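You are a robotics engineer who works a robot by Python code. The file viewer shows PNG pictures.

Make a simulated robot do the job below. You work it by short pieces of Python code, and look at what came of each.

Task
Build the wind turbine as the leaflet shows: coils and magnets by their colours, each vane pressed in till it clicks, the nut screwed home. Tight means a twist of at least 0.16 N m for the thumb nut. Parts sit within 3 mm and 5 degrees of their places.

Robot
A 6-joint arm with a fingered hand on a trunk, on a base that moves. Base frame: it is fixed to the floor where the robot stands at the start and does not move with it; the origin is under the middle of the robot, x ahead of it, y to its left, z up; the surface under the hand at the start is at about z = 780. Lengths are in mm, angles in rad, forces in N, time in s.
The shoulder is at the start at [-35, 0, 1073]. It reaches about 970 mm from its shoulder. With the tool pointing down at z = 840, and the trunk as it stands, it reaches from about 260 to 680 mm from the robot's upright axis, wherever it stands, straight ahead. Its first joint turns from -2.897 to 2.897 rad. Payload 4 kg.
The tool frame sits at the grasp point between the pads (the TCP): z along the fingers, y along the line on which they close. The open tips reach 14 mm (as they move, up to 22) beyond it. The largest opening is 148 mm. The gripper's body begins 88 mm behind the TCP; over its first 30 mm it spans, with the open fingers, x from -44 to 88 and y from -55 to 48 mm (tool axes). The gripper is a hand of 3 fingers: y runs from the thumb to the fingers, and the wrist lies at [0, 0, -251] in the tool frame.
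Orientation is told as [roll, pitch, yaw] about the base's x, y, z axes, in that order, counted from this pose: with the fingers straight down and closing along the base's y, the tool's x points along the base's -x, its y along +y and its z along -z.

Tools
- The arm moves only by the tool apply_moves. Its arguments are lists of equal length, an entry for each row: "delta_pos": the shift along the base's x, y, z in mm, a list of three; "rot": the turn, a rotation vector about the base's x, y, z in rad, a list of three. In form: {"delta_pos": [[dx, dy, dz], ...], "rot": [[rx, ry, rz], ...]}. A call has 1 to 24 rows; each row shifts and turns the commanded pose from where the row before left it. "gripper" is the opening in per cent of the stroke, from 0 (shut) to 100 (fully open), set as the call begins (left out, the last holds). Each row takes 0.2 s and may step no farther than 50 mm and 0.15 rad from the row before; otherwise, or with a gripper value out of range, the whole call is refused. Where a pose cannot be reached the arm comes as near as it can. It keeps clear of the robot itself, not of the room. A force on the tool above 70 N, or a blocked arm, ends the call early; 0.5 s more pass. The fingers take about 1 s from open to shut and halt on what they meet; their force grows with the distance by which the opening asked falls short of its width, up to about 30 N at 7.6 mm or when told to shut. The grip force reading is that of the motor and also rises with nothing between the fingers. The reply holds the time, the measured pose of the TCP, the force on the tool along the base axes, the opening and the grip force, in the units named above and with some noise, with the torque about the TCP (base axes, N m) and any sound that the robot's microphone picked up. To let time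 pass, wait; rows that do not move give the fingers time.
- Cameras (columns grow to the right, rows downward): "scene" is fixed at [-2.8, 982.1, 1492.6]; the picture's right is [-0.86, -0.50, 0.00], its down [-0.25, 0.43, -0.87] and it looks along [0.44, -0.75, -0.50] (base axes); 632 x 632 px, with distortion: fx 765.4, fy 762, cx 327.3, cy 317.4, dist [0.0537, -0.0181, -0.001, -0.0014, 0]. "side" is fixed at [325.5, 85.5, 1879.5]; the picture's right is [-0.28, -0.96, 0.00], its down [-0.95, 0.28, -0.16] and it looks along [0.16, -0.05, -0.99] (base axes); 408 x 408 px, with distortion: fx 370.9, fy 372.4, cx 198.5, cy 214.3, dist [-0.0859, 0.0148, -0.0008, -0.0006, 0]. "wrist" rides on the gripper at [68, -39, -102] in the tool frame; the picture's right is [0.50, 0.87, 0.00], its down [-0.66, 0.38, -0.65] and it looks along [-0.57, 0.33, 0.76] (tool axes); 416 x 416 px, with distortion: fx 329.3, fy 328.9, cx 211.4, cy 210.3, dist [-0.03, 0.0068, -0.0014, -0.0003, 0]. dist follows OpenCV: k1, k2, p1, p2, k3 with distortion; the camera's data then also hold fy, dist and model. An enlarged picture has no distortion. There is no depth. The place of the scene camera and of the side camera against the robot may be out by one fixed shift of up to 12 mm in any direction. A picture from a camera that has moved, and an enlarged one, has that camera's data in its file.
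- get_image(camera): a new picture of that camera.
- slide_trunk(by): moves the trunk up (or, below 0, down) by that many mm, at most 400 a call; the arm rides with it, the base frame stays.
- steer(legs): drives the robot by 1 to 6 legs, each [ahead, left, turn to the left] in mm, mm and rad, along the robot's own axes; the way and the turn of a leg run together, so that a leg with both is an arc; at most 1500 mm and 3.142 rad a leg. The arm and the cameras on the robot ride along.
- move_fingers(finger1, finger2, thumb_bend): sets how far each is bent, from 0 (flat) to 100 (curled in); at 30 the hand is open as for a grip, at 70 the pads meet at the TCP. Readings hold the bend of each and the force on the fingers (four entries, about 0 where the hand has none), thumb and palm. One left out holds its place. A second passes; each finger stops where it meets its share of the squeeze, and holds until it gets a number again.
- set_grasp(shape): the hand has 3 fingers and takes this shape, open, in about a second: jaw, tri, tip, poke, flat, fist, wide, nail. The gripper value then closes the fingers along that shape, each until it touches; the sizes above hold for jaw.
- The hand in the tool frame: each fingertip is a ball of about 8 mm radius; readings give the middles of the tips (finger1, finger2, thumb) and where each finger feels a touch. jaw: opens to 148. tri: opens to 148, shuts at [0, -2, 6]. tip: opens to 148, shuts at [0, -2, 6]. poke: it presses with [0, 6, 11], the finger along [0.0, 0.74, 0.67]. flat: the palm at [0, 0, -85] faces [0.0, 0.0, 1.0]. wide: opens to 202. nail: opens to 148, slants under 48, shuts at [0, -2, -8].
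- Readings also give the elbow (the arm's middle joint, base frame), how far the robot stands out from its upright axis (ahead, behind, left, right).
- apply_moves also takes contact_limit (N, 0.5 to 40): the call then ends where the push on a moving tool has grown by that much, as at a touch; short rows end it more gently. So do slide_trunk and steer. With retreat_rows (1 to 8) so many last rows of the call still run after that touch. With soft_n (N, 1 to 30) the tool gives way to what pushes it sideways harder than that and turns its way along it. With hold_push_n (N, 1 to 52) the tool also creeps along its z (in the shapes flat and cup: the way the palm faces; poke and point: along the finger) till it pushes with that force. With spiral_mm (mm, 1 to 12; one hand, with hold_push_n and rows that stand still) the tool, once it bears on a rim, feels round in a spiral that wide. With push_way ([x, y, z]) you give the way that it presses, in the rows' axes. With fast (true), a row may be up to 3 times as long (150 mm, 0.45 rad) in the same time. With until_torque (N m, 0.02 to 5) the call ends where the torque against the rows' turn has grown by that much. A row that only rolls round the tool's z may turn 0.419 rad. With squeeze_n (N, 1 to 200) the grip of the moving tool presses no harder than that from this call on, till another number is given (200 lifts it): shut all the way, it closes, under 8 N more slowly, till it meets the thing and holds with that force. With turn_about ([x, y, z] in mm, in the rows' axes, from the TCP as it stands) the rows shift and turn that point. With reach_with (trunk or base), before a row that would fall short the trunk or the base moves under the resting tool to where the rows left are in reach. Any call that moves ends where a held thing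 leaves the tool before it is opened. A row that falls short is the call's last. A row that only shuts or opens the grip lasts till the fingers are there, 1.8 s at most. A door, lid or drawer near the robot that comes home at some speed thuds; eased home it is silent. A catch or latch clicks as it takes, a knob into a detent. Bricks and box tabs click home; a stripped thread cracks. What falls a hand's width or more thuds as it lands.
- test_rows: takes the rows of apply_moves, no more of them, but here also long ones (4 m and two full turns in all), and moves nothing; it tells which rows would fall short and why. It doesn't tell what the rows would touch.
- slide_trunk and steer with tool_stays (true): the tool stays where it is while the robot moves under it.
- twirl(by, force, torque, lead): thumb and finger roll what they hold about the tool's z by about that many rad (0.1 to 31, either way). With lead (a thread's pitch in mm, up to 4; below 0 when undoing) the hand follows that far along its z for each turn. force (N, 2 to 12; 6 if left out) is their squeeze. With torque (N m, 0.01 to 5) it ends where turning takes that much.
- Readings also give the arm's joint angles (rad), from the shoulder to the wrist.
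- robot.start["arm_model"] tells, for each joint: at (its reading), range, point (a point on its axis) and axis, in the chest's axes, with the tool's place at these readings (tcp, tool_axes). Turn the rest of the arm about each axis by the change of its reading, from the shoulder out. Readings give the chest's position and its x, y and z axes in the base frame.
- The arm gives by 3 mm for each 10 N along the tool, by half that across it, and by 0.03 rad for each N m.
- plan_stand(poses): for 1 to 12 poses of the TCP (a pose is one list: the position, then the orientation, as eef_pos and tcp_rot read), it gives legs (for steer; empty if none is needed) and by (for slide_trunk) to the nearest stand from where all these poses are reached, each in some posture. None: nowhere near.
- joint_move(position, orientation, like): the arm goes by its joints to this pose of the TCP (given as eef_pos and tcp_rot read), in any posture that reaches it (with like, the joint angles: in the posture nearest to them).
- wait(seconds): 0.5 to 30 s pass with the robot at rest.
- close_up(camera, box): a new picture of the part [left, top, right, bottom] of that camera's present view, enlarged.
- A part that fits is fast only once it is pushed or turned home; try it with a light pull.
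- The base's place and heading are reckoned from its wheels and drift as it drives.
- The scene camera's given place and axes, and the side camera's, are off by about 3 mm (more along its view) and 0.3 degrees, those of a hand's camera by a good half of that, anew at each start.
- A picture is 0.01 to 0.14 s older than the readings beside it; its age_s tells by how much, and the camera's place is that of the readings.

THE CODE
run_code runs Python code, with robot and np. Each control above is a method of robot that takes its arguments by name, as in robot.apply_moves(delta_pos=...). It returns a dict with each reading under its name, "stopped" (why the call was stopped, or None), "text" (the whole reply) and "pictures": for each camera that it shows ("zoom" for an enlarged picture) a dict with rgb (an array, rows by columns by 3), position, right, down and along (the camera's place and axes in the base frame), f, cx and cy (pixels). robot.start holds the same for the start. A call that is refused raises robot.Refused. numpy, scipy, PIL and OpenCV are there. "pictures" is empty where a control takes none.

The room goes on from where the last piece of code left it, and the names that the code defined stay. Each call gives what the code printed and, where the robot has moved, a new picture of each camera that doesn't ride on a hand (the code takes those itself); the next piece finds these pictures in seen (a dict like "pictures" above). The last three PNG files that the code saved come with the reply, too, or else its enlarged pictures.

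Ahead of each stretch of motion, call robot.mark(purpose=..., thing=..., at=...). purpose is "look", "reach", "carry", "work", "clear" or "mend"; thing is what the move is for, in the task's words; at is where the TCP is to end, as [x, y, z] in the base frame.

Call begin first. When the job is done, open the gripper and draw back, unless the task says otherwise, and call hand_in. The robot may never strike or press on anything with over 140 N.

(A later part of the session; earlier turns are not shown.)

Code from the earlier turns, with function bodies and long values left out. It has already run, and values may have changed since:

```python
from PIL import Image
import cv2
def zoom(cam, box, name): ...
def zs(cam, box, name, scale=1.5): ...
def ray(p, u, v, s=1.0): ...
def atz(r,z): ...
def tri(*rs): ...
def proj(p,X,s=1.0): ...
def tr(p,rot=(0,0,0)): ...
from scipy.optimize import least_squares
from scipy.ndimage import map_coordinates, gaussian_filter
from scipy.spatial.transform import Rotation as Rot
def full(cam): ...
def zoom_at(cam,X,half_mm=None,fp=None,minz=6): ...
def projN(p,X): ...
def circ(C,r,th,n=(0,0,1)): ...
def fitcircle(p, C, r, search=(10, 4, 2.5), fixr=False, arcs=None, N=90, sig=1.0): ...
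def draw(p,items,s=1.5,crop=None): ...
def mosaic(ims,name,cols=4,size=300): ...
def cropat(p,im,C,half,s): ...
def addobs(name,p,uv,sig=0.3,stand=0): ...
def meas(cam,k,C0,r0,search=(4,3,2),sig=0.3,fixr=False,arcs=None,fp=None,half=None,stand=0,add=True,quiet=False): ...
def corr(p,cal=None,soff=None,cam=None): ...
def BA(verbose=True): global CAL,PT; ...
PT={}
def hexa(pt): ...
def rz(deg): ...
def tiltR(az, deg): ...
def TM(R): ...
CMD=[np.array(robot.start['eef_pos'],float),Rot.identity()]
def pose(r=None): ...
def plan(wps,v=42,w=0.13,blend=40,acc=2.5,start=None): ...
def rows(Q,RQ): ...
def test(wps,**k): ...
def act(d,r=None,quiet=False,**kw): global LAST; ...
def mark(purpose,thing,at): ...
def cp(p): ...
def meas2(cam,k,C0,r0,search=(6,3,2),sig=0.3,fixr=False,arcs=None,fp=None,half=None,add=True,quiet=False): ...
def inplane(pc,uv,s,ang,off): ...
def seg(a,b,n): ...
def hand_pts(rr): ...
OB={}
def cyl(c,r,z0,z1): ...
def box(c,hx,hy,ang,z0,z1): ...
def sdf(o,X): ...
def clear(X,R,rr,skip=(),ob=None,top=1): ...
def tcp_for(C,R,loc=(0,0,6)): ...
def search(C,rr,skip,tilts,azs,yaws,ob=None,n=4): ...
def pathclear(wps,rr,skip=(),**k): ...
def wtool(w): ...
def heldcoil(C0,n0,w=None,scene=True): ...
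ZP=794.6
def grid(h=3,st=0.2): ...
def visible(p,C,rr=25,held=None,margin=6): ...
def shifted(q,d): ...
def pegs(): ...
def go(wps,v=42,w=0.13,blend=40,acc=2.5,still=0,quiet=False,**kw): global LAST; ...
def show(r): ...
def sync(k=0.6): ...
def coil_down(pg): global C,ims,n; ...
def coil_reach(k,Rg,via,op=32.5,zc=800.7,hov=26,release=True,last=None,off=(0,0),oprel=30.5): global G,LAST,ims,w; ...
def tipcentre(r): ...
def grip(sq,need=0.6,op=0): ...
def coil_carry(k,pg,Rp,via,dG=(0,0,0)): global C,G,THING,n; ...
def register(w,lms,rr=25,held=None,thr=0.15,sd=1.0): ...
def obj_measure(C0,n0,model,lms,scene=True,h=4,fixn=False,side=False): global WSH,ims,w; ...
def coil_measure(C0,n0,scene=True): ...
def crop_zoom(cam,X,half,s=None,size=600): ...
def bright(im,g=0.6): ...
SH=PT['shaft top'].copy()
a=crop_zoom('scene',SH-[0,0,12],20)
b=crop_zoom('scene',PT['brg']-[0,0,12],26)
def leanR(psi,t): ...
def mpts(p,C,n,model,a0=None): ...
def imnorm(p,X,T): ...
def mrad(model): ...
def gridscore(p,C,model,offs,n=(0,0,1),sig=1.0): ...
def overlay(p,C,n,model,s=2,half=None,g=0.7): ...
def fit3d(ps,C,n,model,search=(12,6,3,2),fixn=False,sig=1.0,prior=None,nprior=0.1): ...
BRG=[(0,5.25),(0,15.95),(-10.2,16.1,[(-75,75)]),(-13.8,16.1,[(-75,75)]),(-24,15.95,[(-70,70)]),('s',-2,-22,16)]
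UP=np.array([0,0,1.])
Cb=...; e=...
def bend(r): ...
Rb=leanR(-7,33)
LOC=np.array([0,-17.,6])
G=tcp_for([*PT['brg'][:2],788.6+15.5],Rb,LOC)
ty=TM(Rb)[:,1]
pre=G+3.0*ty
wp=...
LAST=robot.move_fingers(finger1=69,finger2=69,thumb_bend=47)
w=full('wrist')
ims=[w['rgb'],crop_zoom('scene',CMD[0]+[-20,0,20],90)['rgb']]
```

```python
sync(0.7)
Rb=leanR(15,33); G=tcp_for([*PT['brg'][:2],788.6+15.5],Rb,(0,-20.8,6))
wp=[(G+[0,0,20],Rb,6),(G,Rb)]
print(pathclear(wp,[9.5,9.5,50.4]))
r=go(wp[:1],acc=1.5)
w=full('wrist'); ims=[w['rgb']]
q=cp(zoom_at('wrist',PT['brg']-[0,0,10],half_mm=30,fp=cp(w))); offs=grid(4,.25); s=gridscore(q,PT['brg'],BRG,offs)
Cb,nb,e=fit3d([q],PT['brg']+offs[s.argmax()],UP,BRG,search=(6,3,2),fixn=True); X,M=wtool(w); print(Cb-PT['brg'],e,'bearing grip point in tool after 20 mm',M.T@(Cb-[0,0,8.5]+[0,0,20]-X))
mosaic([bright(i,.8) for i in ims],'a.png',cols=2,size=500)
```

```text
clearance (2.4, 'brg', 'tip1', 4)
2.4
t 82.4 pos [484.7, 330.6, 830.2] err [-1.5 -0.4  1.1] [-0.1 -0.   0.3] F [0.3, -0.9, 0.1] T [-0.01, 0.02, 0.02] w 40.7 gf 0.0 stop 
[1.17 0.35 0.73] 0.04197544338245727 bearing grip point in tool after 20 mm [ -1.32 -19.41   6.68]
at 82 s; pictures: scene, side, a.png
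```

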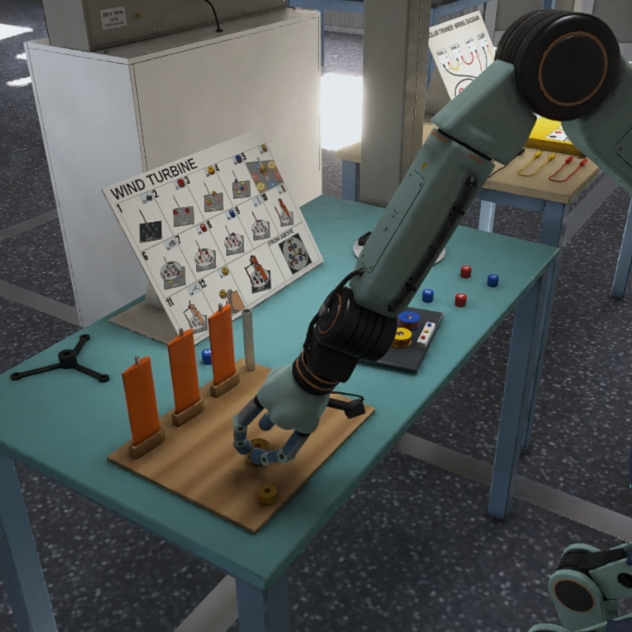

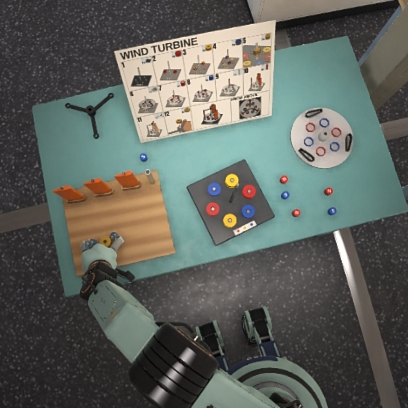

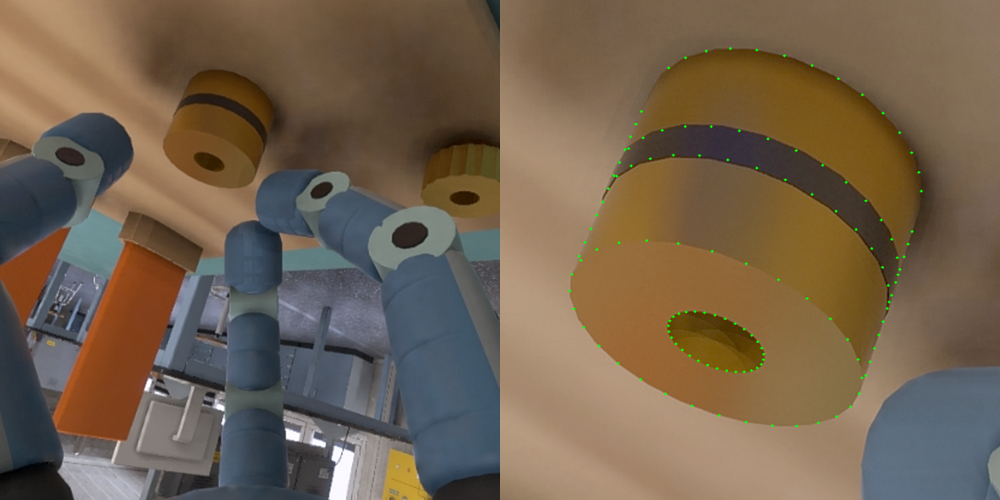

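```python
G=G+TM(Rb)@np.array([-1.0,0.9,0.5])
r=go([(G,Rb)],contact_limit=4,acc=1.2,squeeze_n=16)
if not r['stopped']:
    LAST=r=robot.move_fingers(finger1=70.5,finger2=70.5,thumb_bend=63); show(r); print(r['fingertips'],r['bend'],r['finger forces'],r.get('touch'))
w=full('wrist'); ims=[w['rgb']]
q=cp(zoom_at('wrist',PT['brg']-[0,0,10],half_mm=30,fp=cp(w))); offs=grid(5,.25); s=gridscore(q,PT['brg'],BRG,offs)
Cb,nb,e=fit3d([q],PT['brg']+offs[s.argmax()],UP,BRG,search=(6,3,2)); X,M=wtool(w); print(Cb-PT['brg'],np.degrees(nb[:2]),e,'in tool',M.T@(Cb-[0,0,8.5]-X))
ims.append(crop_zoom('scene',CMD[0],50)['rgb'])
mosaic([bright(i,.8) for i in ims],'a.png',cols=3,size=420)
```

```text
t 83.6 pos [485.4, 331.3, 809.3] err [-1.6 -0.8  0. ] [-0.2  0.   0.1] F [0.7, -0.8, -0.4] T [0.0, -0.03, 0.01] w 40.7 gf 0.0 stop 
t 84.8 pos [484.4, 330.9, 809.1] err [-2.6 -1.2 -0.2] [-0.1 -0.   0.3] F [0.09, -0.39, 0.73] T [-0.02, 0.0, -0.01] w 27.3 gf 5.2 stop 
[[6.4, 5.6, 6.0], [-6.2, 3.1, 5.9], [0.4, -34.7, 9.7]] [69.0, 71.0, 59.0] [5.1, 0.7, 0.1, 0.0, 5.3, 0.0] [[5.9, 0.4, 10.0], [-9.0, 0.0, 7.0], [-0.6, -30.1, 10.0]]
[-2.5   4.75  0.51] [ 0.41 -0.09] 0.07879015224121134 in tool [ -0.53 -15.84   5.36]
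at 85 s; pictures: scene, side, a.png
```

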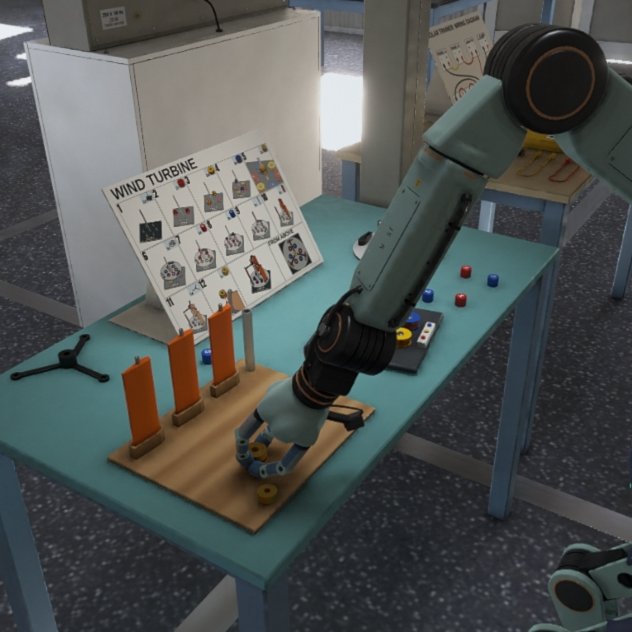

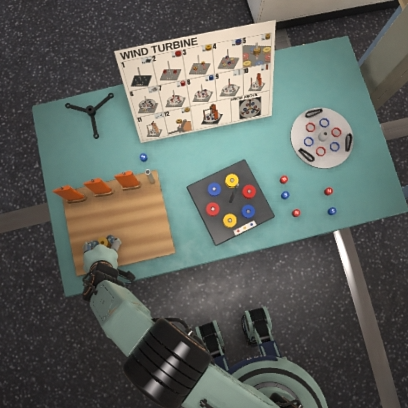

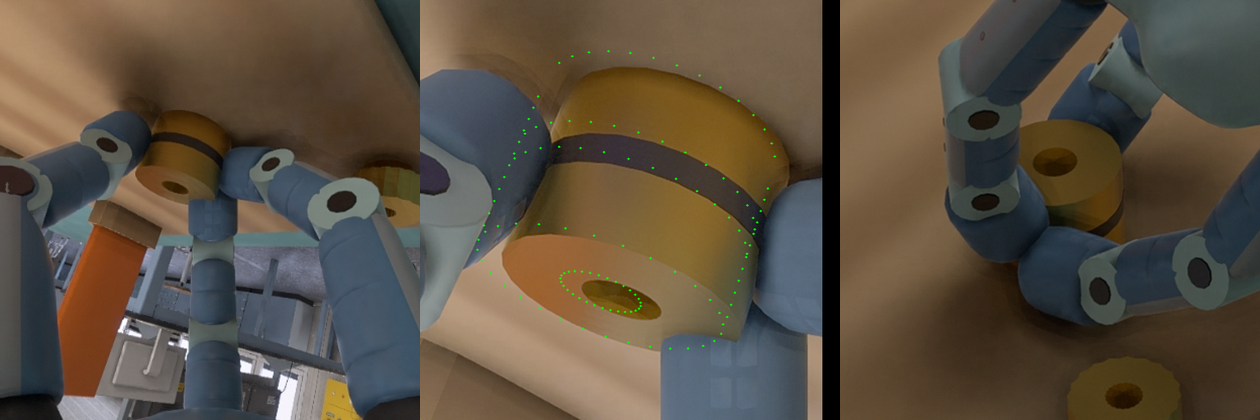

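```python
def coarse(q,C0,model,n0=UP,h=8,st=1.0,tl=(-9,-6,-3,0,3,6,9),zs=(-2,0,2),pivot=0):
    best=(-1,); offs=np.vstack([grid(h,st)+[0,0,z] for z in zs])
    q2=dict(q); k=0.5; q2['rgb']=cv2.resize(q['rgb'],None,fx=k,fy=k,interpolation=cv2.INTER_AREA); q2['f']=q['f']*k; q2['cx']=(q['cx']+.5)*k-.5; q2['cy']=(q['cy']+.5)*k-.5; q2.pop('fy',None)
    for a in tl:
        for b in tl:
            n=np.array(n0)+[np.radians(a),np.radians(b),0]; n/=np.linalg.norm(n); Cc=C0+pivot*(n-n0)
            s=gridscore(q2,Cc,model,offs,n,sig=1.2)
            if s.max()>best[0]: best=(s.max(),Cc+offs[s.argmax()],n)
    return best
ims=[]
q=cp(zoom_at('wrist',Cb-[0,0,10],half_mm=34,fp=cp(w))); sc,C1,n1=coarse(q,Cb,BRG,pivot=12); print(sc,C1-PT['brg'],np.degrees(n1[:2]))
Cb,nb,e=fit3d([q],C1,n1,BRG,search=(10,6,3,2)); print(Cb-PT['brg'],np.degrees(nb[:2]),e,'in tool',M.T@(Cb-8.5*nb-X))
qs=crop_zoom('scene',Cb,35); ims.append(overlay(qs,Cb,nb,BRG))
mosaic(ims,'a.png',cols=2,size=500)
```

```text
0.24722575846330694 [ 0.5   9.75 -1.49] [0. 0.]
[-1.15  8.56 -0.53] [0.05 0.04] 0.041155732374088955 in tool [ -1.89 -12.52   7.48]
at 85 s; pictures: a.png
```

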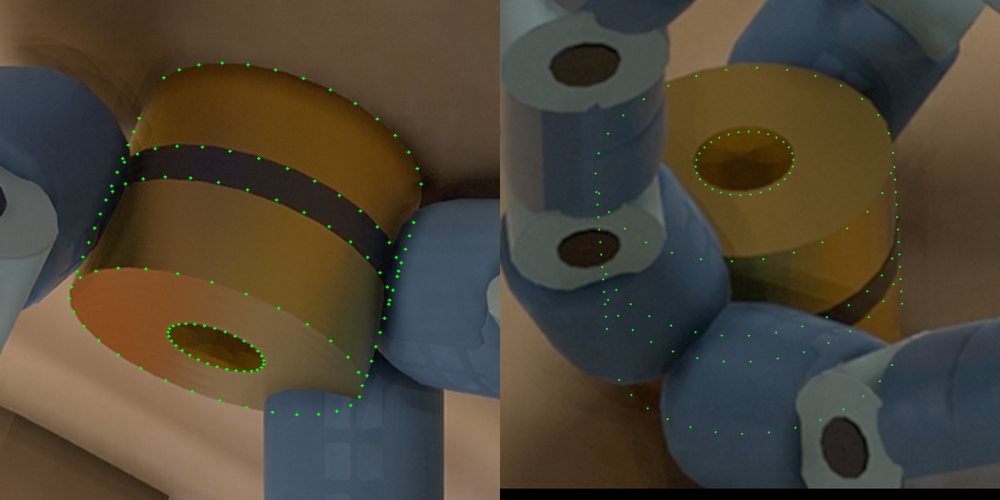

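```python
LAST=r=robot.move_fingers(thumb_bend=67); show(r); print(r['fingertips'],r['bend'],r['finger forces'],r.get('touch'))
w=full('wrist'); ims=[w['rgb']]
q=cp(zoom_at('wrist',Cb-[0,0,10],half_mm=34,fp=cp(w))); sc,C1,n1=coarse(q,Cb,BRG,pivot=12,h=4,tl=(-4,0,4))
Cb,nb,e=fit3d([q],C1,n1,BRG,search=(10,6,3,2)); X,M=wtool(w); print(Cb-PT['brg'],np.degrees(nb[:2]),e,'in tool',M.T@(Cb-8.5*nb-X))
qs=crop_zoom('scene',Cb,35); ims.append(overlay(qs,Cb,nb,BRG))
mosaic(ims,'a.png',cols=3,size=420)
```

```text
t 85.7 pos [484.2, 331.0, 809.2] err [-2.8 -1.1 -0.1] [-0.2 -0.1  0.3] F [-0.41, -0.58, 1.78] T [-0.07, -0.06, -0.02] w 26.0 gf 9.7 stop 
[[6.6, 6.3, 6.9], [-9.1, 3.9, 6.3], [0.0, -33.2, 10.5]] [69.0, 69.0, 61.0] [7.4, 2.6, 0.1, 0.1, 9.0, 0.0] [[4.9, 1.4, 11.0], [-11.8, 2.8, 8.0], [-0.8, -27.8, 11.0]]
[ 0.61 10.77 -0.21] [ 0.77 -1.01] 0.04352501369753455 in tool [ -4.   -10.78   8.58]
at 86 s; pictures: scene, side, a.png
```

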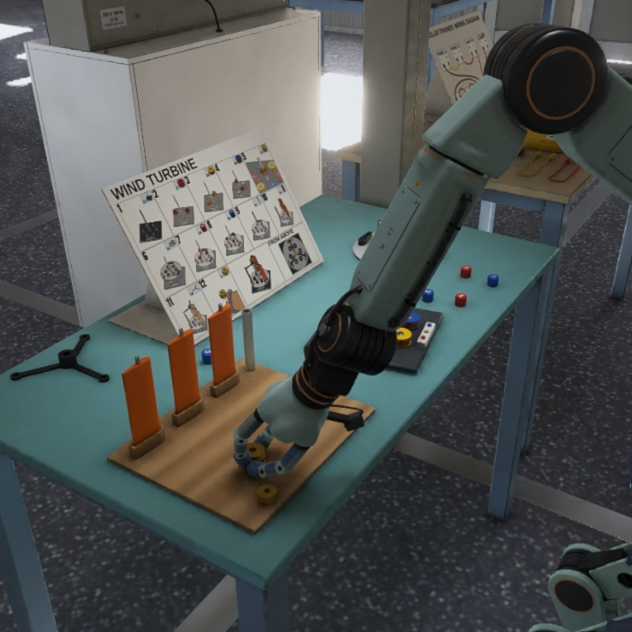

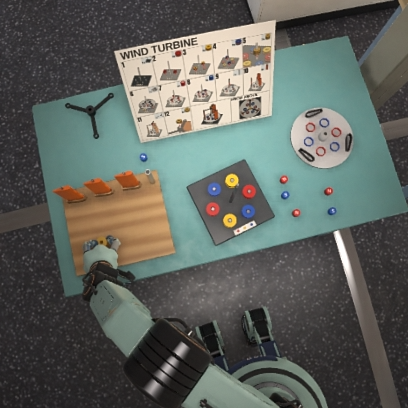

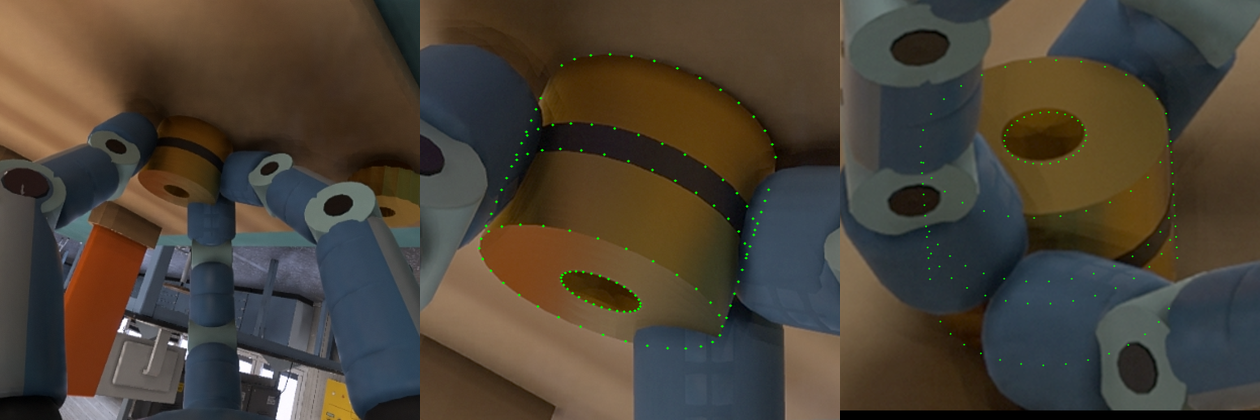

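```python
HB=(M.T@(Cb-X),M.T@nb)
del OB['brg']
sync(0.5)
Rp=leanR(-7,33); H=SH+[0,0,8+24]-TM(Rp)@HB[0]
wp=[(CMD[0]+[0,0,50],None,30),(H+[-8,110,22],Rp,60),(H+[0,10,16],Rp,10),(H,Rp)]
if pathclear(wp,[9,9,33])>4 and test(wp):
    mark('carry','bearing',H-[0,0,195])
    r=go(wp,still=2); print(r['fingertips'],r['finger forces'])
    w=full('wrist'); X,M=wtool(w); ims=[w['rgb']]; C0=X+M@HB[0]; n0=M@HB[1]
    q=cp(zoom_at('wrist',C0-[0,0,18],half_mm=40,fp=cp(w))); sc,C1,n1=coarse(q,C0,BRG,n0,pivot=12,h=4,tl=(-8,-4,0,4,8))
    Cb,nb,e=fit3d([q],C1,n1,BRG,search=(10,6,3,2)); print(Cb,np.degrees(nb[:2]),e,'in tool',M.T@(Cb-8.5*nb-X),'bottom',Cb-24*nb-SH)
    qs=crop_zoom('scene',Cb-[0,0,20],45); ims.append(overlay(qs,Cb,nb,BRG,half=42)); ims.append(bright(q['rgb']))
    mosaic(ims,'a.png',cols=2,size=520)
```

```text
clearance (8.9, 'nut', 'f1', 0)
15 rows: every row is in reach
t 89.2 pos [503.6, -63.7, 1031.6] err [ 0.6 -1.   0.8] [ 0.1  0.2 -0.2] F [0.21, -0.05, -1.7] T [0.0, 0.02, 0.03] w 25.0 gf 10.4 stop 
[[11.4, 3.7, 7.0], [-5.5, 4.0, 5.5], [0.1, -33.3, 10.4]] [6.0, 5.1, 0.0, 0.1, 9.8, 0.1]
[ 507.06  -75.69 1032.37] [0.1  1.94] 0.048575855781487105 in tool [ -1.67 -12.4   10.03] bottom [-2.66 -1.9   6.09]
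at 89 s; pictures: scene, side, a.png
```

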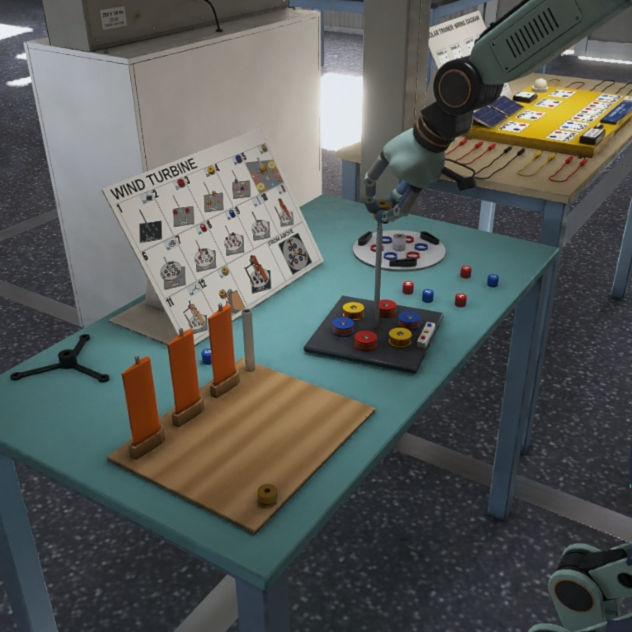

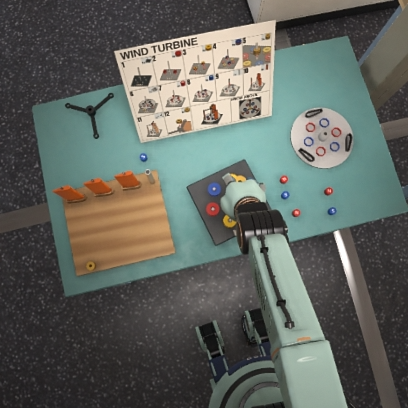

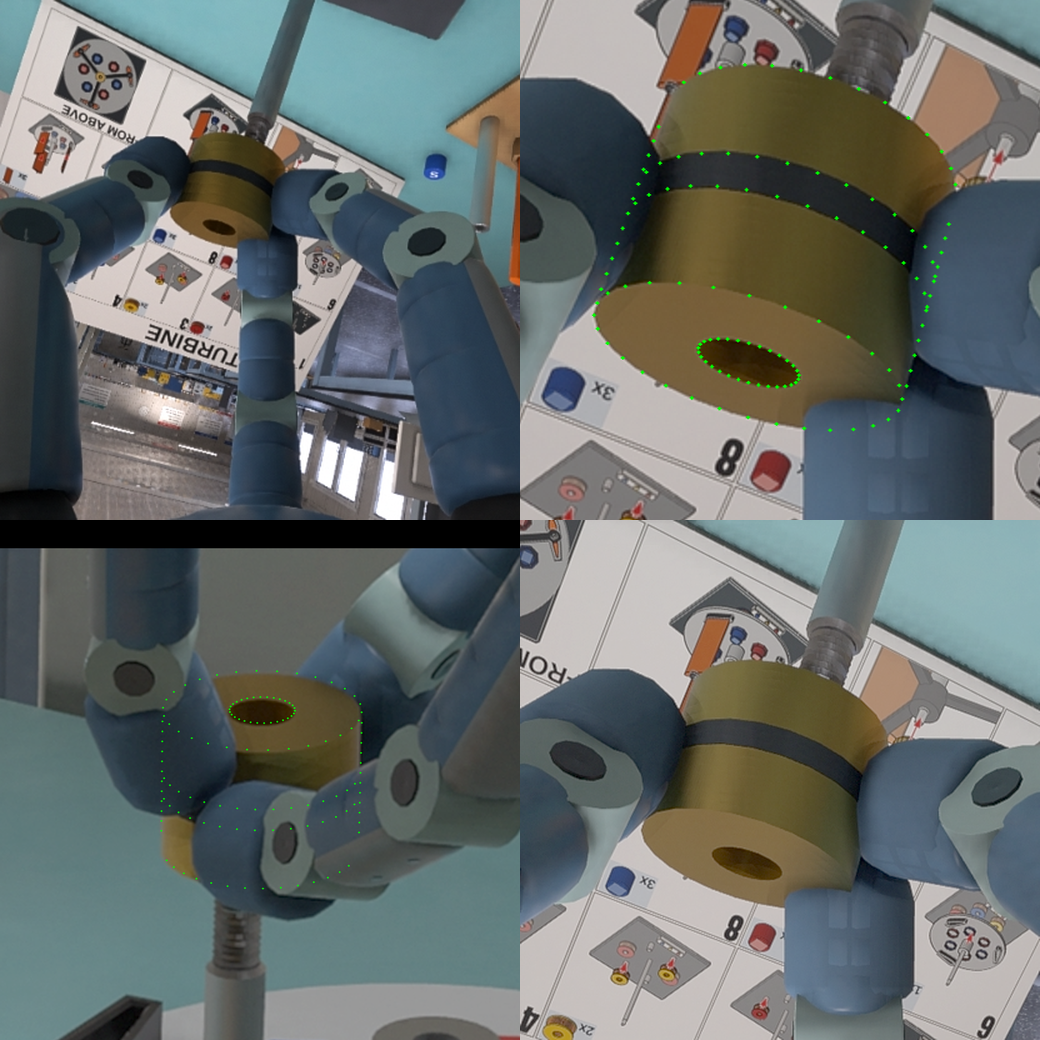

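```python
ims=[]
SHM=[('s',-19,-45,4.95),('s',-5,-13,3.85),(-16,4.95,[(-70,70)])]
qs=crop_zoom('scene',SH-[0,0,5],50)
Cs,ns,e=fit3d([qs],SH,UP,SHM,search=(8,4,2),fixn=True,prior=np.array([3,3,3])); print('scene shaft',Cs-SH,(Cs-SH)@qs['right'],e)
q2=cp(zoom_at('wrist',SH-[0,0,25],half_mm=35,fp=cp(w)))
offs=grid(3,.2); s=gridscore(q2,SH,SHM,offs)
Cw,nw,e=fit3d([q2],SH+offs[s.argmax()],UP,SHM,search=(6,4,2),fixn=True,prior=np.array([1,1,1])); print('wrist shaft',Cw-SH,e)
qb=crop_zoom('scene',Cb-[0,0,12],28)
BRS=[(0,5.25),(0,15.95,[(100,190)]),('s',-2,-8,16,(1,)),('s',-17,-22,16,(-1,))]
C2,n2,e=fit3d([qb],Cb,nb,BRS,search=(6,4,2),fixn=True,prior=np.array([1,1,1])); print('scene brg',C2-Cb,(C2-Cb)@qb['right'],(C2-Cb)@qb['down'],e)
mosaic(ims,'a.png',cols=3,size=420)
```

```text
scene shaft [ 0.8  -1.68  0.3 ] 0.1547334378269366 0.041603916863914674
wrist shaft [-0.24  0.61  1.61] 0.006974866626322466
scene brg [ 0.17 -0.14 -0.53] -0.07349659583313561 0.3549610434548224 0.03406917647933668
at 89 s; pictures: a.png
```

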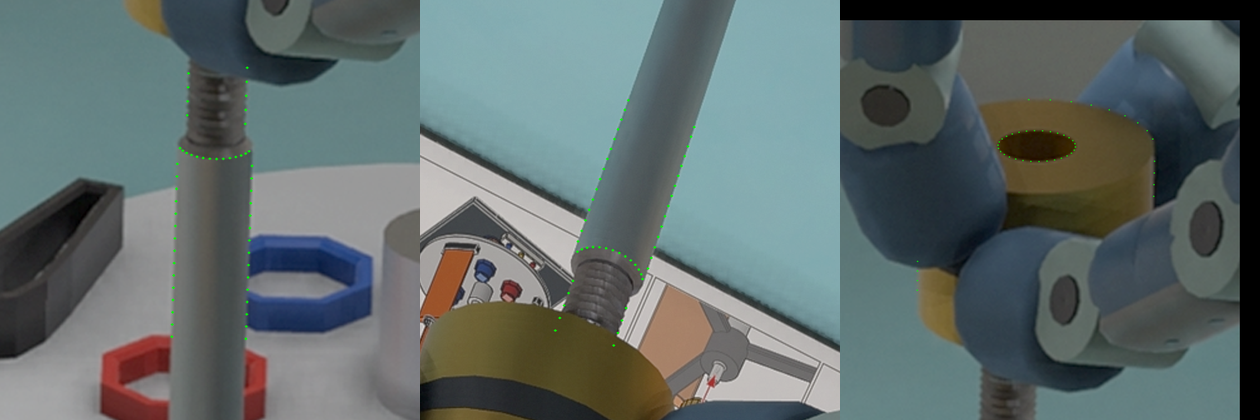

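```python
def lateral(p,X):
    v=(X-p['position'])[:2]; v/=np.linalg.norm(v); return np.array([-v[1],v[0]])
def reloff(pairs):
    A=np.array([lateral(p,b) for p,a,b in pairs]); y=np.array([(a-b)[:2]@u for (p,a,b),u in zip(pairs,A)]); return np.linalg.lstsq(A,y,rcond=None)[0]
D=reloff([(q2,Cb,Cw),(qs,C2,Cs)]); print('top offset',D)
def level(nb,top,newtop):
    # tool pose that makes the held axis nb upright and puts its point top at newtop
    ax=np.cross(nb,UP); Rr=Rot.from_rotvec(ax/np.linalg.norm(ax)*np.arcsin(np.linalg.norm(ax)))
    return newtop+Rr.apply(CMD[0]-top),Rr*CMD[1]
top=np.array([*(SH[:2]+D),Cb[2]-0.3])
P1,R1_=level(nb,top,np.array([*SH[:2],top[2]-2.5])); print(P1-CMD[0])
ZB=top[2]-2.5-P1[2]   # bearing top over the commanded TCP
for dz in (12,15,18,21): print(dz,clear(np.array([*P1[:2],ZP+24+dz-ZB]),R1_,[11,8,33],top=3))
r=go([(P1,R1_,1.0),(P1-[0,0,48],None)],contact_limit=4,v=5,acc=1,still=2)
print(r['fingertips'],r['finger forces'])
w=full('wrist'); ims=[w['rgb'],crop_zoom('scene',CMD[0],50)['rgb']]; mosaic([bright(i,.8) for i in ims],'a.png',cols=2,size=500)
```

```text
top offset [-2.21 -1.68]
[ 2.21  1.71 -2.05]
12 [(1.6, 'cE', 'f1'), (3.8, 'shaft', 'tip2'), (6.3, 'cF', 'tip1')]
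15 [(3.8, 'shaft', 'tip2'), (4.2, 'cE', 'f1'), (8.0, 'cF', 'tip1')]
18 [(3.8, 'shaft', 'tip2'), (6.8, 'cE', 'f1'), (9.9, 'cF', 'tip1')]
21 [(3.8, 'shaft', 'tip2'), (9.6, 'cE', 'f1'), (12.1, 'cF', 'tip1')]
t 92.2 pos [505.0, -61.8, 979.1] err [-0.2 -0.8 -1.7] [-0.  -0.3 -0.3] F [-0.97, -0.47, -1.04] T [0.01, 0.01, -0.03] w 25.3 gf 11.3 stop 
[[11.4, 3.7, 7.0], [-5.5, 4.0, 5.5], [0.1, -33.3, 10.4]] [6.0, 5.7, 0.1, 0.0, 10.1, 0.1]
at 92 s; pictures: scene, side, a.png
```

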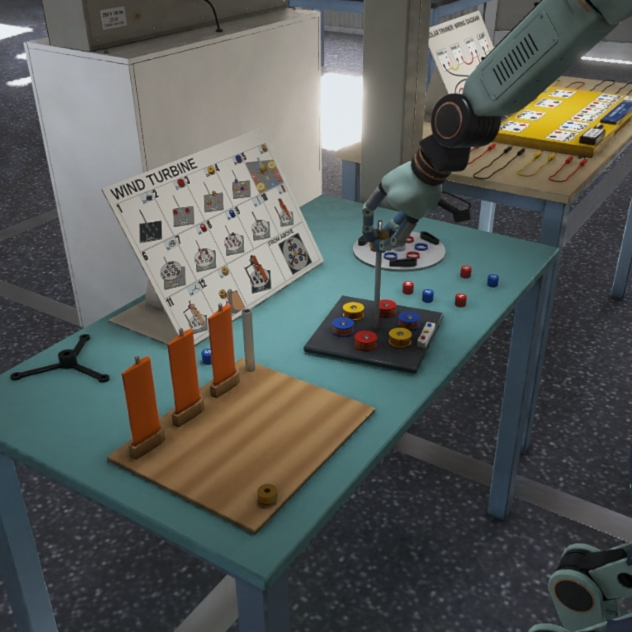

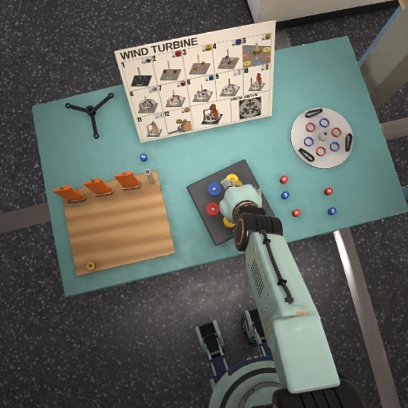

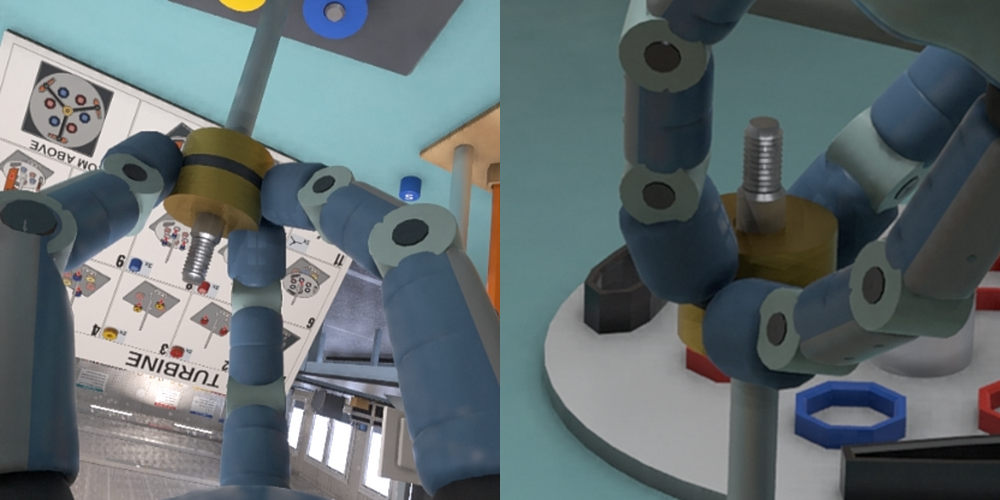

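```python
P3=np.array([*CMD[0][:2],ZP+24+14-ZB]); print(clear(P3,CMD[1],[11,8,33],['shaft'],top=3), test([(P3,None)]))
r=go([(P3,None)],contact_limit=4.5,v=12,acc=1,still=2)
print(r['fingertips'],r['finger forces'])
w=full('wrist'); ims=[w['rgb'],crop_zoom('scene',CMD[0]+[0,0,50],110)['rgb']]; mosaic([bright(i,.8) for i in ims],'a.png',cols=2,size=600)
```

```text
7 rows: would fall short: row 4, 5, 6 (row 4: joint 6 at its end (1 is at the shoulder); short by 24.0 mm and 0.017 rad; another posture of the arm reaches the last pose; with reach_with the robot looks for a place from which the rows are in reach)
[(3.3, 'cE', 'f1'), (7.4, 'cF', 'tip1'), (17.2, 'cD', 'tip3')] False
t 95.3 pos [505.5, -61.9, 915.7] err [ 0.3 -0.9 83.9] [-0.1  0.6 -0.2] F [-2.9, -1.8, -0.6] T [0.01, 0.02, -0.03] w 25.3 gf 8.1 stop 
    {'out of reach, approached as far as the arm can': 'row 7 (row 7: joint 6 at its end (1 is at the shoulder); short by 10.0 mm and 0.0 rad)'}
[[11.4, 3.7, 7.0], [-13.3, 4.0, 7.5], [0.1, -33.3, 10.4]] [6.8, 1.3, 0.0, 0.0, 9.0, 0.0]
at 95 s; pictures: scene, side, a.png
```

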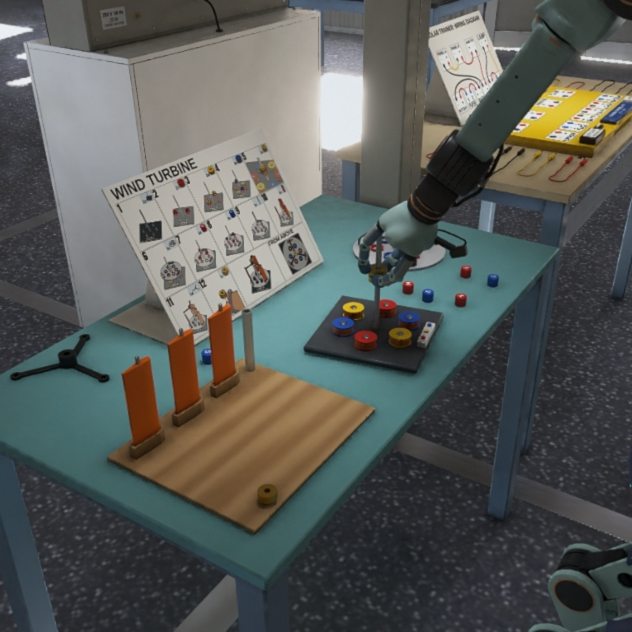

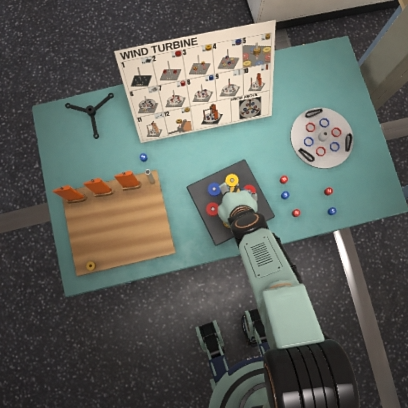

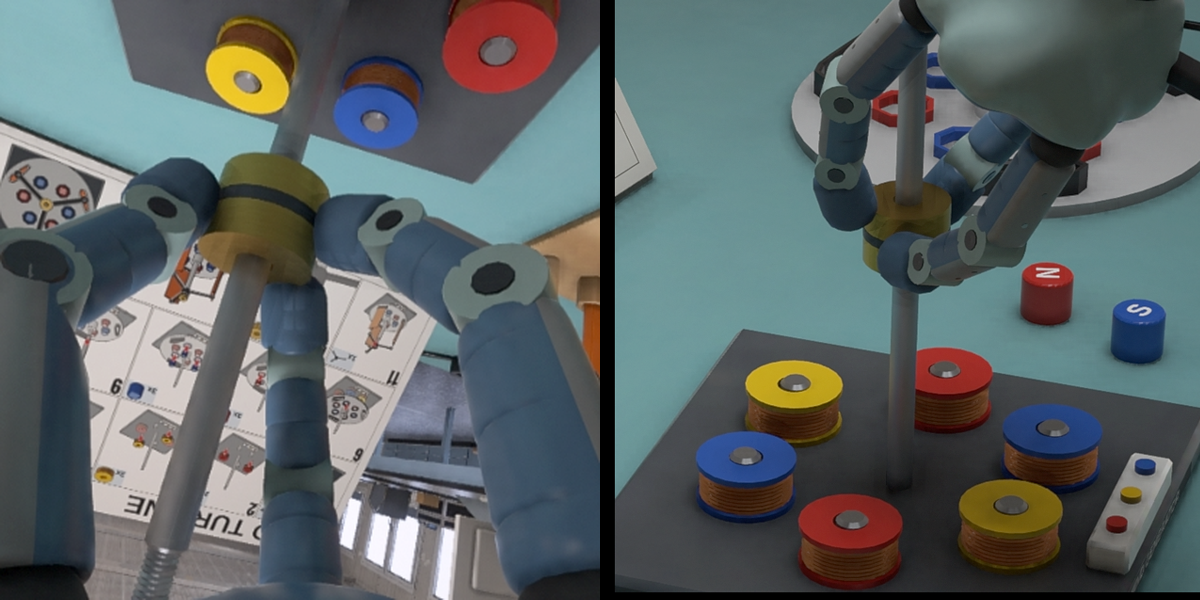

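```python
print(LAST['text'])
print(robot.test_rows(delta_pos=[[0,0,0]],rot=[[0,0,0]])['text'])
X,Rm=pose(); print([ (X+TM(Rm)@np.array(t)).round(1) for t in LAST['fingertips']])
print(robot.test_rows(delta_pos=[[0,0,-10]]*8,rot=[[0,0,0]]*8)['text'])
```

```text
time_s: 95.3
eef_pos: [505.5, -61.9, 915.7]
tcp_rot: [0.036, -0.563, -0.145]
wrist_force: [-2.9, -1.8, -0.6]
torque: [0.01, 0.02, -0.03]
gripper_width: 25.3
gripper_force: 8.1
shape: fingers
bend: [67.0, 66.0, 61.0]
finger forces: [6.8, 1.3, 0.0, 0.0, 9.0, 0.0]
fingertips: [[11.4, 3.7, 7.0], [-13.3, 4.0, 7.5], [0.1, -33.3, 10.4]]
touch: [[8.6, -0.7, 9.0], [-10.8, -0.1, 6.4], [-0.6, -29.7, 10.9]]
joint angles: [0.129, 0.262, 0.0, 2.136, 1.337, 0.047, -2.882]
elbow: [154.2, -17.5, 1397.3]
out of reach, approached as far as the arm can: row 7 (row 7: joint 6 at its end (1 is at the shoulder); short by 10.0 mm and 0.0 rad)
joints allow a turn about the tool's z of: [6.283, -0.349]
trunk travel left (down, up): [-225.0, 92.0]
robot x, y, heading: [0.9, 0.5, 0.001]
stands out: [538.0, 303.0, 354.0, 260.0]
chest position: [-64.3, -0.8, 1077.3]
chest axes: [[0.9857, 0.0, -0.1684], [0.0, 1.0, 0.0002], [0.1684, -0.0002, 0.9857]]
every row is in reach
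fingertips at the last pose, as now bent (base frame): [[501.0, -56.0, 904.0], [523.0, -60.0, 916.0], [508.0, -96.0, 905.0]]
[array([500.2, -57.1, 903.8]), array([521.1, -59.9, 916.6]), array([506.8, -95.3, 905.8])]
would fall short: row 2, 4, 6, 8 (row 2: joint 6 at its end (1 is at the shoulder); short by 12.0 mm and 0.017 rad; another posture of the arm reaches the last pose; with reach_with the robot looks for a place from which the rows are in reach)
fingertips at the last pose, as now bent (base frame): [[501.0, -56.0, 824.0], [523.0, -60.0, 836.0], [508.0, -96.0, 825.0]]
at 95 s; pictures: scene, side
```

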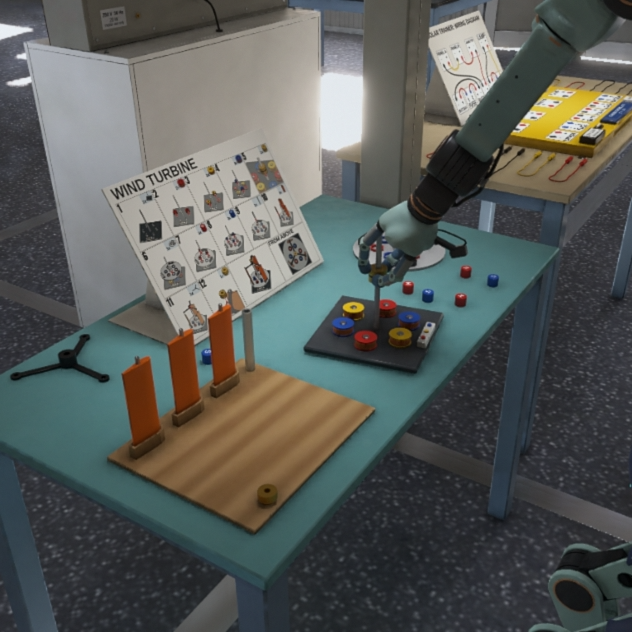

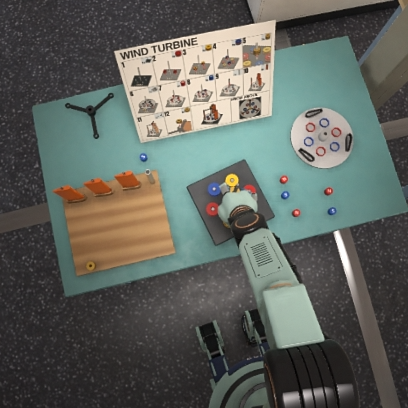

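```python
AM=robot.start['arm_model']; JI=[0,1,3,4,5,6]
def chest(r=None):
    r=r or LAST; return np.array(r['chest position']),np.array(r['chest axes']).T
def fk(q,ch=None):
    cpos,cR=ch or chest(); T=np.eye(4)
    for i in JI:
        R=Rot.from_rotvec(np.array(AM['axis'][i])/np.linalg.norm(AM['axis'][i])*(q[i]-AM['at'][i])).as_matrix(); p=np.array(AM['point'][i])
        A=np.eye(4); A[:3,:3]=R; A[:3,3]=p-R@p; T=T@A
    return cpos+cR@(T[:3,:3]@AM['tcp']+T[:3,3]), cR@T[:3,:3]@np.array(AM['tool_axes']).T
print(fk(LAST['joint angles'])[0],pose()[0],np.degrees(Rot.from_matrix(fk(LAST['joint angles'])[1]@TM(pose()[1]).T).as_rotvec()))
def ik(X,R,q0,ch=None):
    q0=np.array(q0,float); Mt=TM(R)
    def res(x):
        q=q0.copy(); q[JI]=x; p,M=fk(q,ch); return np.r_[p-X,300*Rot.from_matrix(M@Mt.T).as_rotvec(),0.3*(x-q0[JI])]
    o=least_squares(res,q0[JI]); q=q0.copy(); q[JI]=o.x; return q,np.linalg.norm(o.fun[:6])
def joints(wps,q0=None,ch=None,every=1,**k):
    Q,RQ=plan(wps,**k); q=np.array(q0 if q0 is not None else LAST['joint angles']); out=[]
    for i in range(len(Q)):
        q,e=ik(Q[i],RQ[i],q,ch); out.append(np.r_[q[JI],e])
    out=np.array(out); print(out[list(range(0,len(out)-1,every))+[-1]]); return out
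CMD[:]=[np.array([505.2,-61.0,915.7]),R1_]
def about(X,R,axis_xy,deg,z):
    o=np.array([*axis_xy,0]); P=o+rz(deg).apply(X-o); P[2]=z; return P,rz(deg)*R
for dpsi in (-60,60):
    wp=[about(*CMD,SH[:2],dpsi*t,915.7-84*s)+(3,) for t,s in [(.2,.02),(.4,.1),(.6,.3),(.8,.6),(1,1)]]
    print(dpsi); joints(wp,v=15,w=.1,every=2); test(wp,v=15,w=.1)
```

```text
[506.52 -61.87 915.75] [505.5 -61.9 915.7] [ 0.01 -0.05  0.08]
-60
[[ 0.13  0.26  2.15  1.72  0.05 -3.27  0.01]
 [ 0.1   0.26  2.14  0.9  -0.01 -2.36  0.09]
 [ 0.04  0.28  2.12  1.67 -0.15 -2.93  0.  ]
 [-0.02  0.32  2.08  1.78 -0.28 -2.85  0.  ]
 [-0.06  0.38  2.03  1.86 -0.41 -2.73  0.  ]
 [-0.1   0.46  1.95  1.94 -0.52 -2.62  0.  ]
 [-0.11  0.55  1.87  2.02 -0.61 -2.52  0.  ]
 [-0.12  0.59  1.83  2.05 -0.64 -2.49  0.  ]]
14 rows: every row is in reach
60
[[ 0.13  0.26  2.15  1.72  0.05 -3.27  0.01]
 [ 0.16  0.26  2.15  1.62  0.11 -3.24  0.  ]
 [ 0.22  0.28  2.13  1.48  0.25 -3.3   0.  ]
 [ 0.28  0.31  2.1   1.37  0.38 -3.4   0.  ]
 [ 0.33  0.38  2.05  1.29  0.5  -3.52  0.  ]
 [ 0.36  0.46  1.98  1.2   0.61 -3.64  0.  ]
 [ 0.38  0.55  1.9   1.12  0.69 -3.74  0.  ]
 [ 0.39  0.59  1.86  1.09  0.72 -3.78  0.  ]]
14 rows: would fall short: row 4, 6, 7, 8, 9, 10, 11, 12, 13 (row 4: joint 6 at its end (1 is at the shoulder); short by 4.0 mm and 0.087 rad; another posture of the arm reaches the last pose; with reach_with the robot looks for a place from which the rows are in reach)
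at 95 s; pictures: scene, side
```

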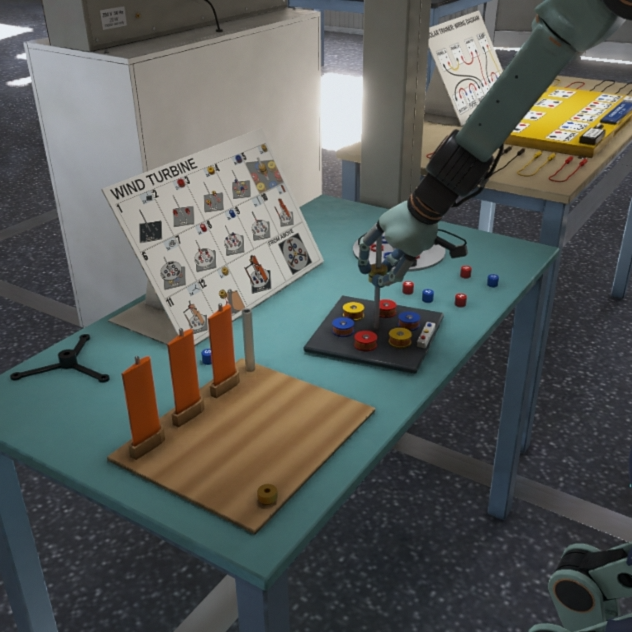

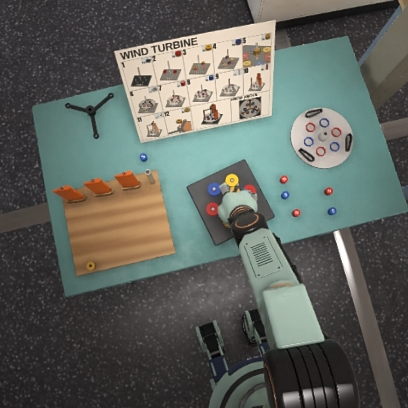

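```python
CMD[:]=[np.array([506.5,-61.5,915.5]),Rot.from_rotvec(0.7*(pose()[1]*R1_.inv()).as_rotvec())*R1_]
L0=np.array([505.0,-61.4,915.5]); zend=ZP+24+14-ZB
wp=[about(L0,R1_,SH[:2],-60*t,915.5-(915.5-zend)*s)+(2,) for t,s in [(.1,.07),(.2,.17),(.35,.35),(.5,.52),(.65,.68),(.8,.82),(1,1)]]
joints(wp,v=8,w=.06,every=2,acc=1.5)
print(clear(wp[-1][0],wp[-1][1],[11,13,33],['shaft'],top=3))
if test(wp,v=8,w=.06,acc=1.5) and pathclear(wp,[11,13,33],['shaft'],v=8,w=.06)>2:
    mark('carry','bearing',wp[-1][0])
    r=go(wp,contact_limit=6,v=8,w=.06,acc=1.5,still=2)
    print(r['fingertips'],r['finger forces'],r['joint angles'])
    w=full('wrist'); ims=[w['rgb'],crop_zoom('scene',pose()[0]+[0,0,50],110)['rgb']]; mosaic([bright(i,.8) for i in ims],'a.png',cols=2,size=600)
```

```text
[[ 0.13  0.26  2.14  1.44  0.05 -2.98  0.  ]
 [ 0.1   0.27  2.14  0.68 -0.02 -2.15  0.05]
 [ 0.06  0.3   2.14  1.33 -0.11 -2.65  0.  ]
 [ 0.02  0.33  2.12  1.45 -0.19 -2.65  0.  ]
 [-0.01  0.37  2.09  1.56 -0.28 -2.62  0.  ]
 [-0.05  0.41  2.06  1.66 -0.35 -2.59  0.  ]
 [-0.07  0.46  2.01  1.76 -0.43 -2.56  0.  ]
 [-0.09  0.5   1.96  1.86 -0.5  -2.54  0.  ]
 [-0.11  0.54  1.91  1.95 -0.57 -2.52  0.  ]
 [-0.12  0.58  1.85  2.04 -0.63 -2.49  0.  ]
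 [-0.12  0.59  1.84  2.05 -0.64 -2.49  0.  ]]
[(3.1, 'cF', 'f1'), (7.7, 'cA', 'tip1'), (17.0, 'cE', 'tip3')]
19 rows: every row is in reach
clearance (3.1, 'cF', 'f1', 19)
t 99.8 pos [517.0, -63.7, 832.7] err [-1.8  0.3  0.9] [0.3 0.3 0.8] F [0.18, -1.28, -1.41] T [0.02, 0.0, 0.0] w 24.4 gf 7.5 stop 
[[11.4, 3.7, 7.0], [-15.0, 4.6, 8.4], [0.1, -33.3, 10.4]] [6.1, 1.9, 0.0, 0.1, 7.9, 0.1] [-0.113, 0.583, 0.0, 1.843, 2.056, -0.627, -2.506]
at 100 s; pictures: scene, side, a.png
```

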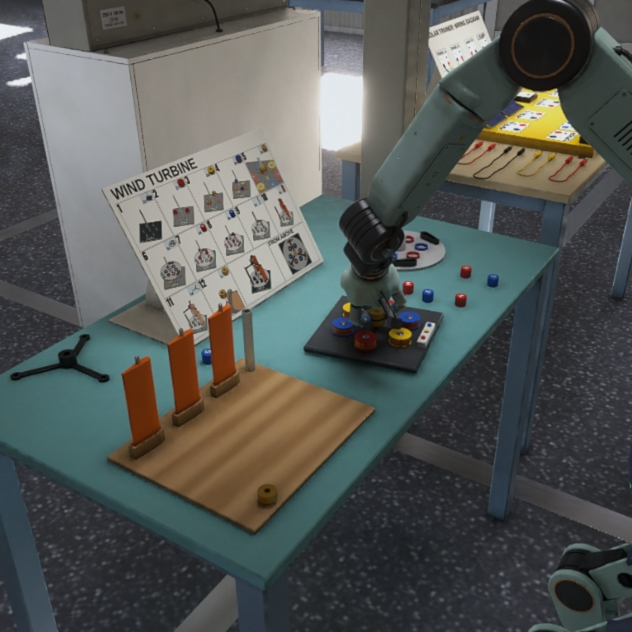

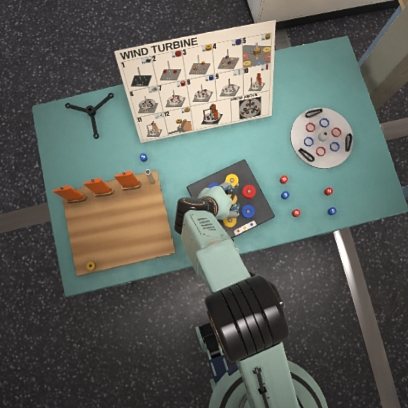

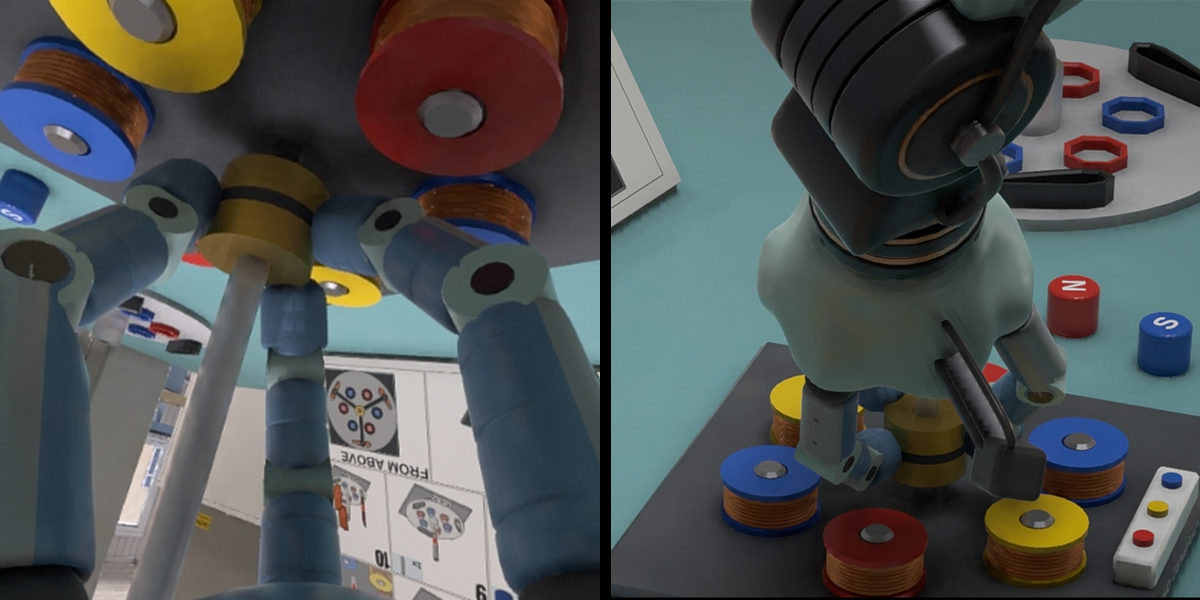

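```python
mark('clear','bearing',CMD[0]+[-30,70,50])
LAST=r=robot.move_fingers(finger1=66,finger2=65,thumb_bend=53); show(r); print(r['fingertips'],r['bend'],r['finger forces'])
w=full('wrist'); ims=[w['rgb']]
qs=crop_zoom('scene',[*SH[:2],806],40); ims.append(overlay(qs,np.array([*SH[:2],ZP+24]),UP,BRG))
# rotor model
HUB=PT['hub top'].copy(); print(HUB)
for cam in ('scene','side'):
    q=cp(zoom_at(cam,HUB-[0,0,30],half_mm=112))
    ims.append(q['rgb'])
    if cam=='side': qd=q
    else: qc=q
for z in (-30,-31,-32,-33):
    out=[]
    for q,arc in ((qc,[(100,260)]),(qd,[(100,260)])):
        C,rr_,e=fitcircle(q,HUB+[0,0,z],99,search=(6,3,2),arcs=[(np.degrees(np.arctan2(*(q['position']-HUB)[[1,0]]))+a,np.degrees(np.arctan2(*(q['position']-HUB)[[1,0]]))+b) for a,b in [(80,280)]]); out.append(((C-HUB)[:2].round(2),round(rr_,2),round(e,2)))
    print(z,out)
mosaic(ims,'a.png',cols=2,size=560)
```

```text
t 100.9 pos [517.0, -63.5, 833.2] err [-1.8  0.5  1.4] [0.3 0.3 0.8] F [-0.17, 0.0, -0.72] T [-0.01, -0.02, 0.01] w 34.5 gf 0.1 stop 
[[14.3, 6.9, 6.5], [-15.1, 9.6, 5.8], [0.6, -40.7, 7.3]] [66.0, 65.0, 53.0] [0.0, 0.0, 0.1, 0.1, 0.1, 0.1]
[ 626.67 -413.28  816.8 ]
-30 [(array([-0.23, -0.66]), np.float64(99.38), np.float64(0.27)), (array([0.1 , 0.02]), np.float64(99.99), np.float64(0.03))]
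-31 [(array([ 0.26, -3.28]), np.float64(98.86), np.float64(0.38)), (array([ 0.37, -0.43]), np.float64(100.08), np.float64(0.02))]
-32 [(array([-0.25, -4.38]), np.float64(98.2), np.float64(0.49)), (array([ 0.65, -0.89]), np.float64(100.16), np.float64(0.01))]
-33 [(array([-0.09, -2.35]), np.float64(98.96), np.float64(0.28)), (array([ 0.92, -1.35]), np.float64(100.25), np.float64(0.03))]
at 101 s; pictures: scene, side, a.png
```

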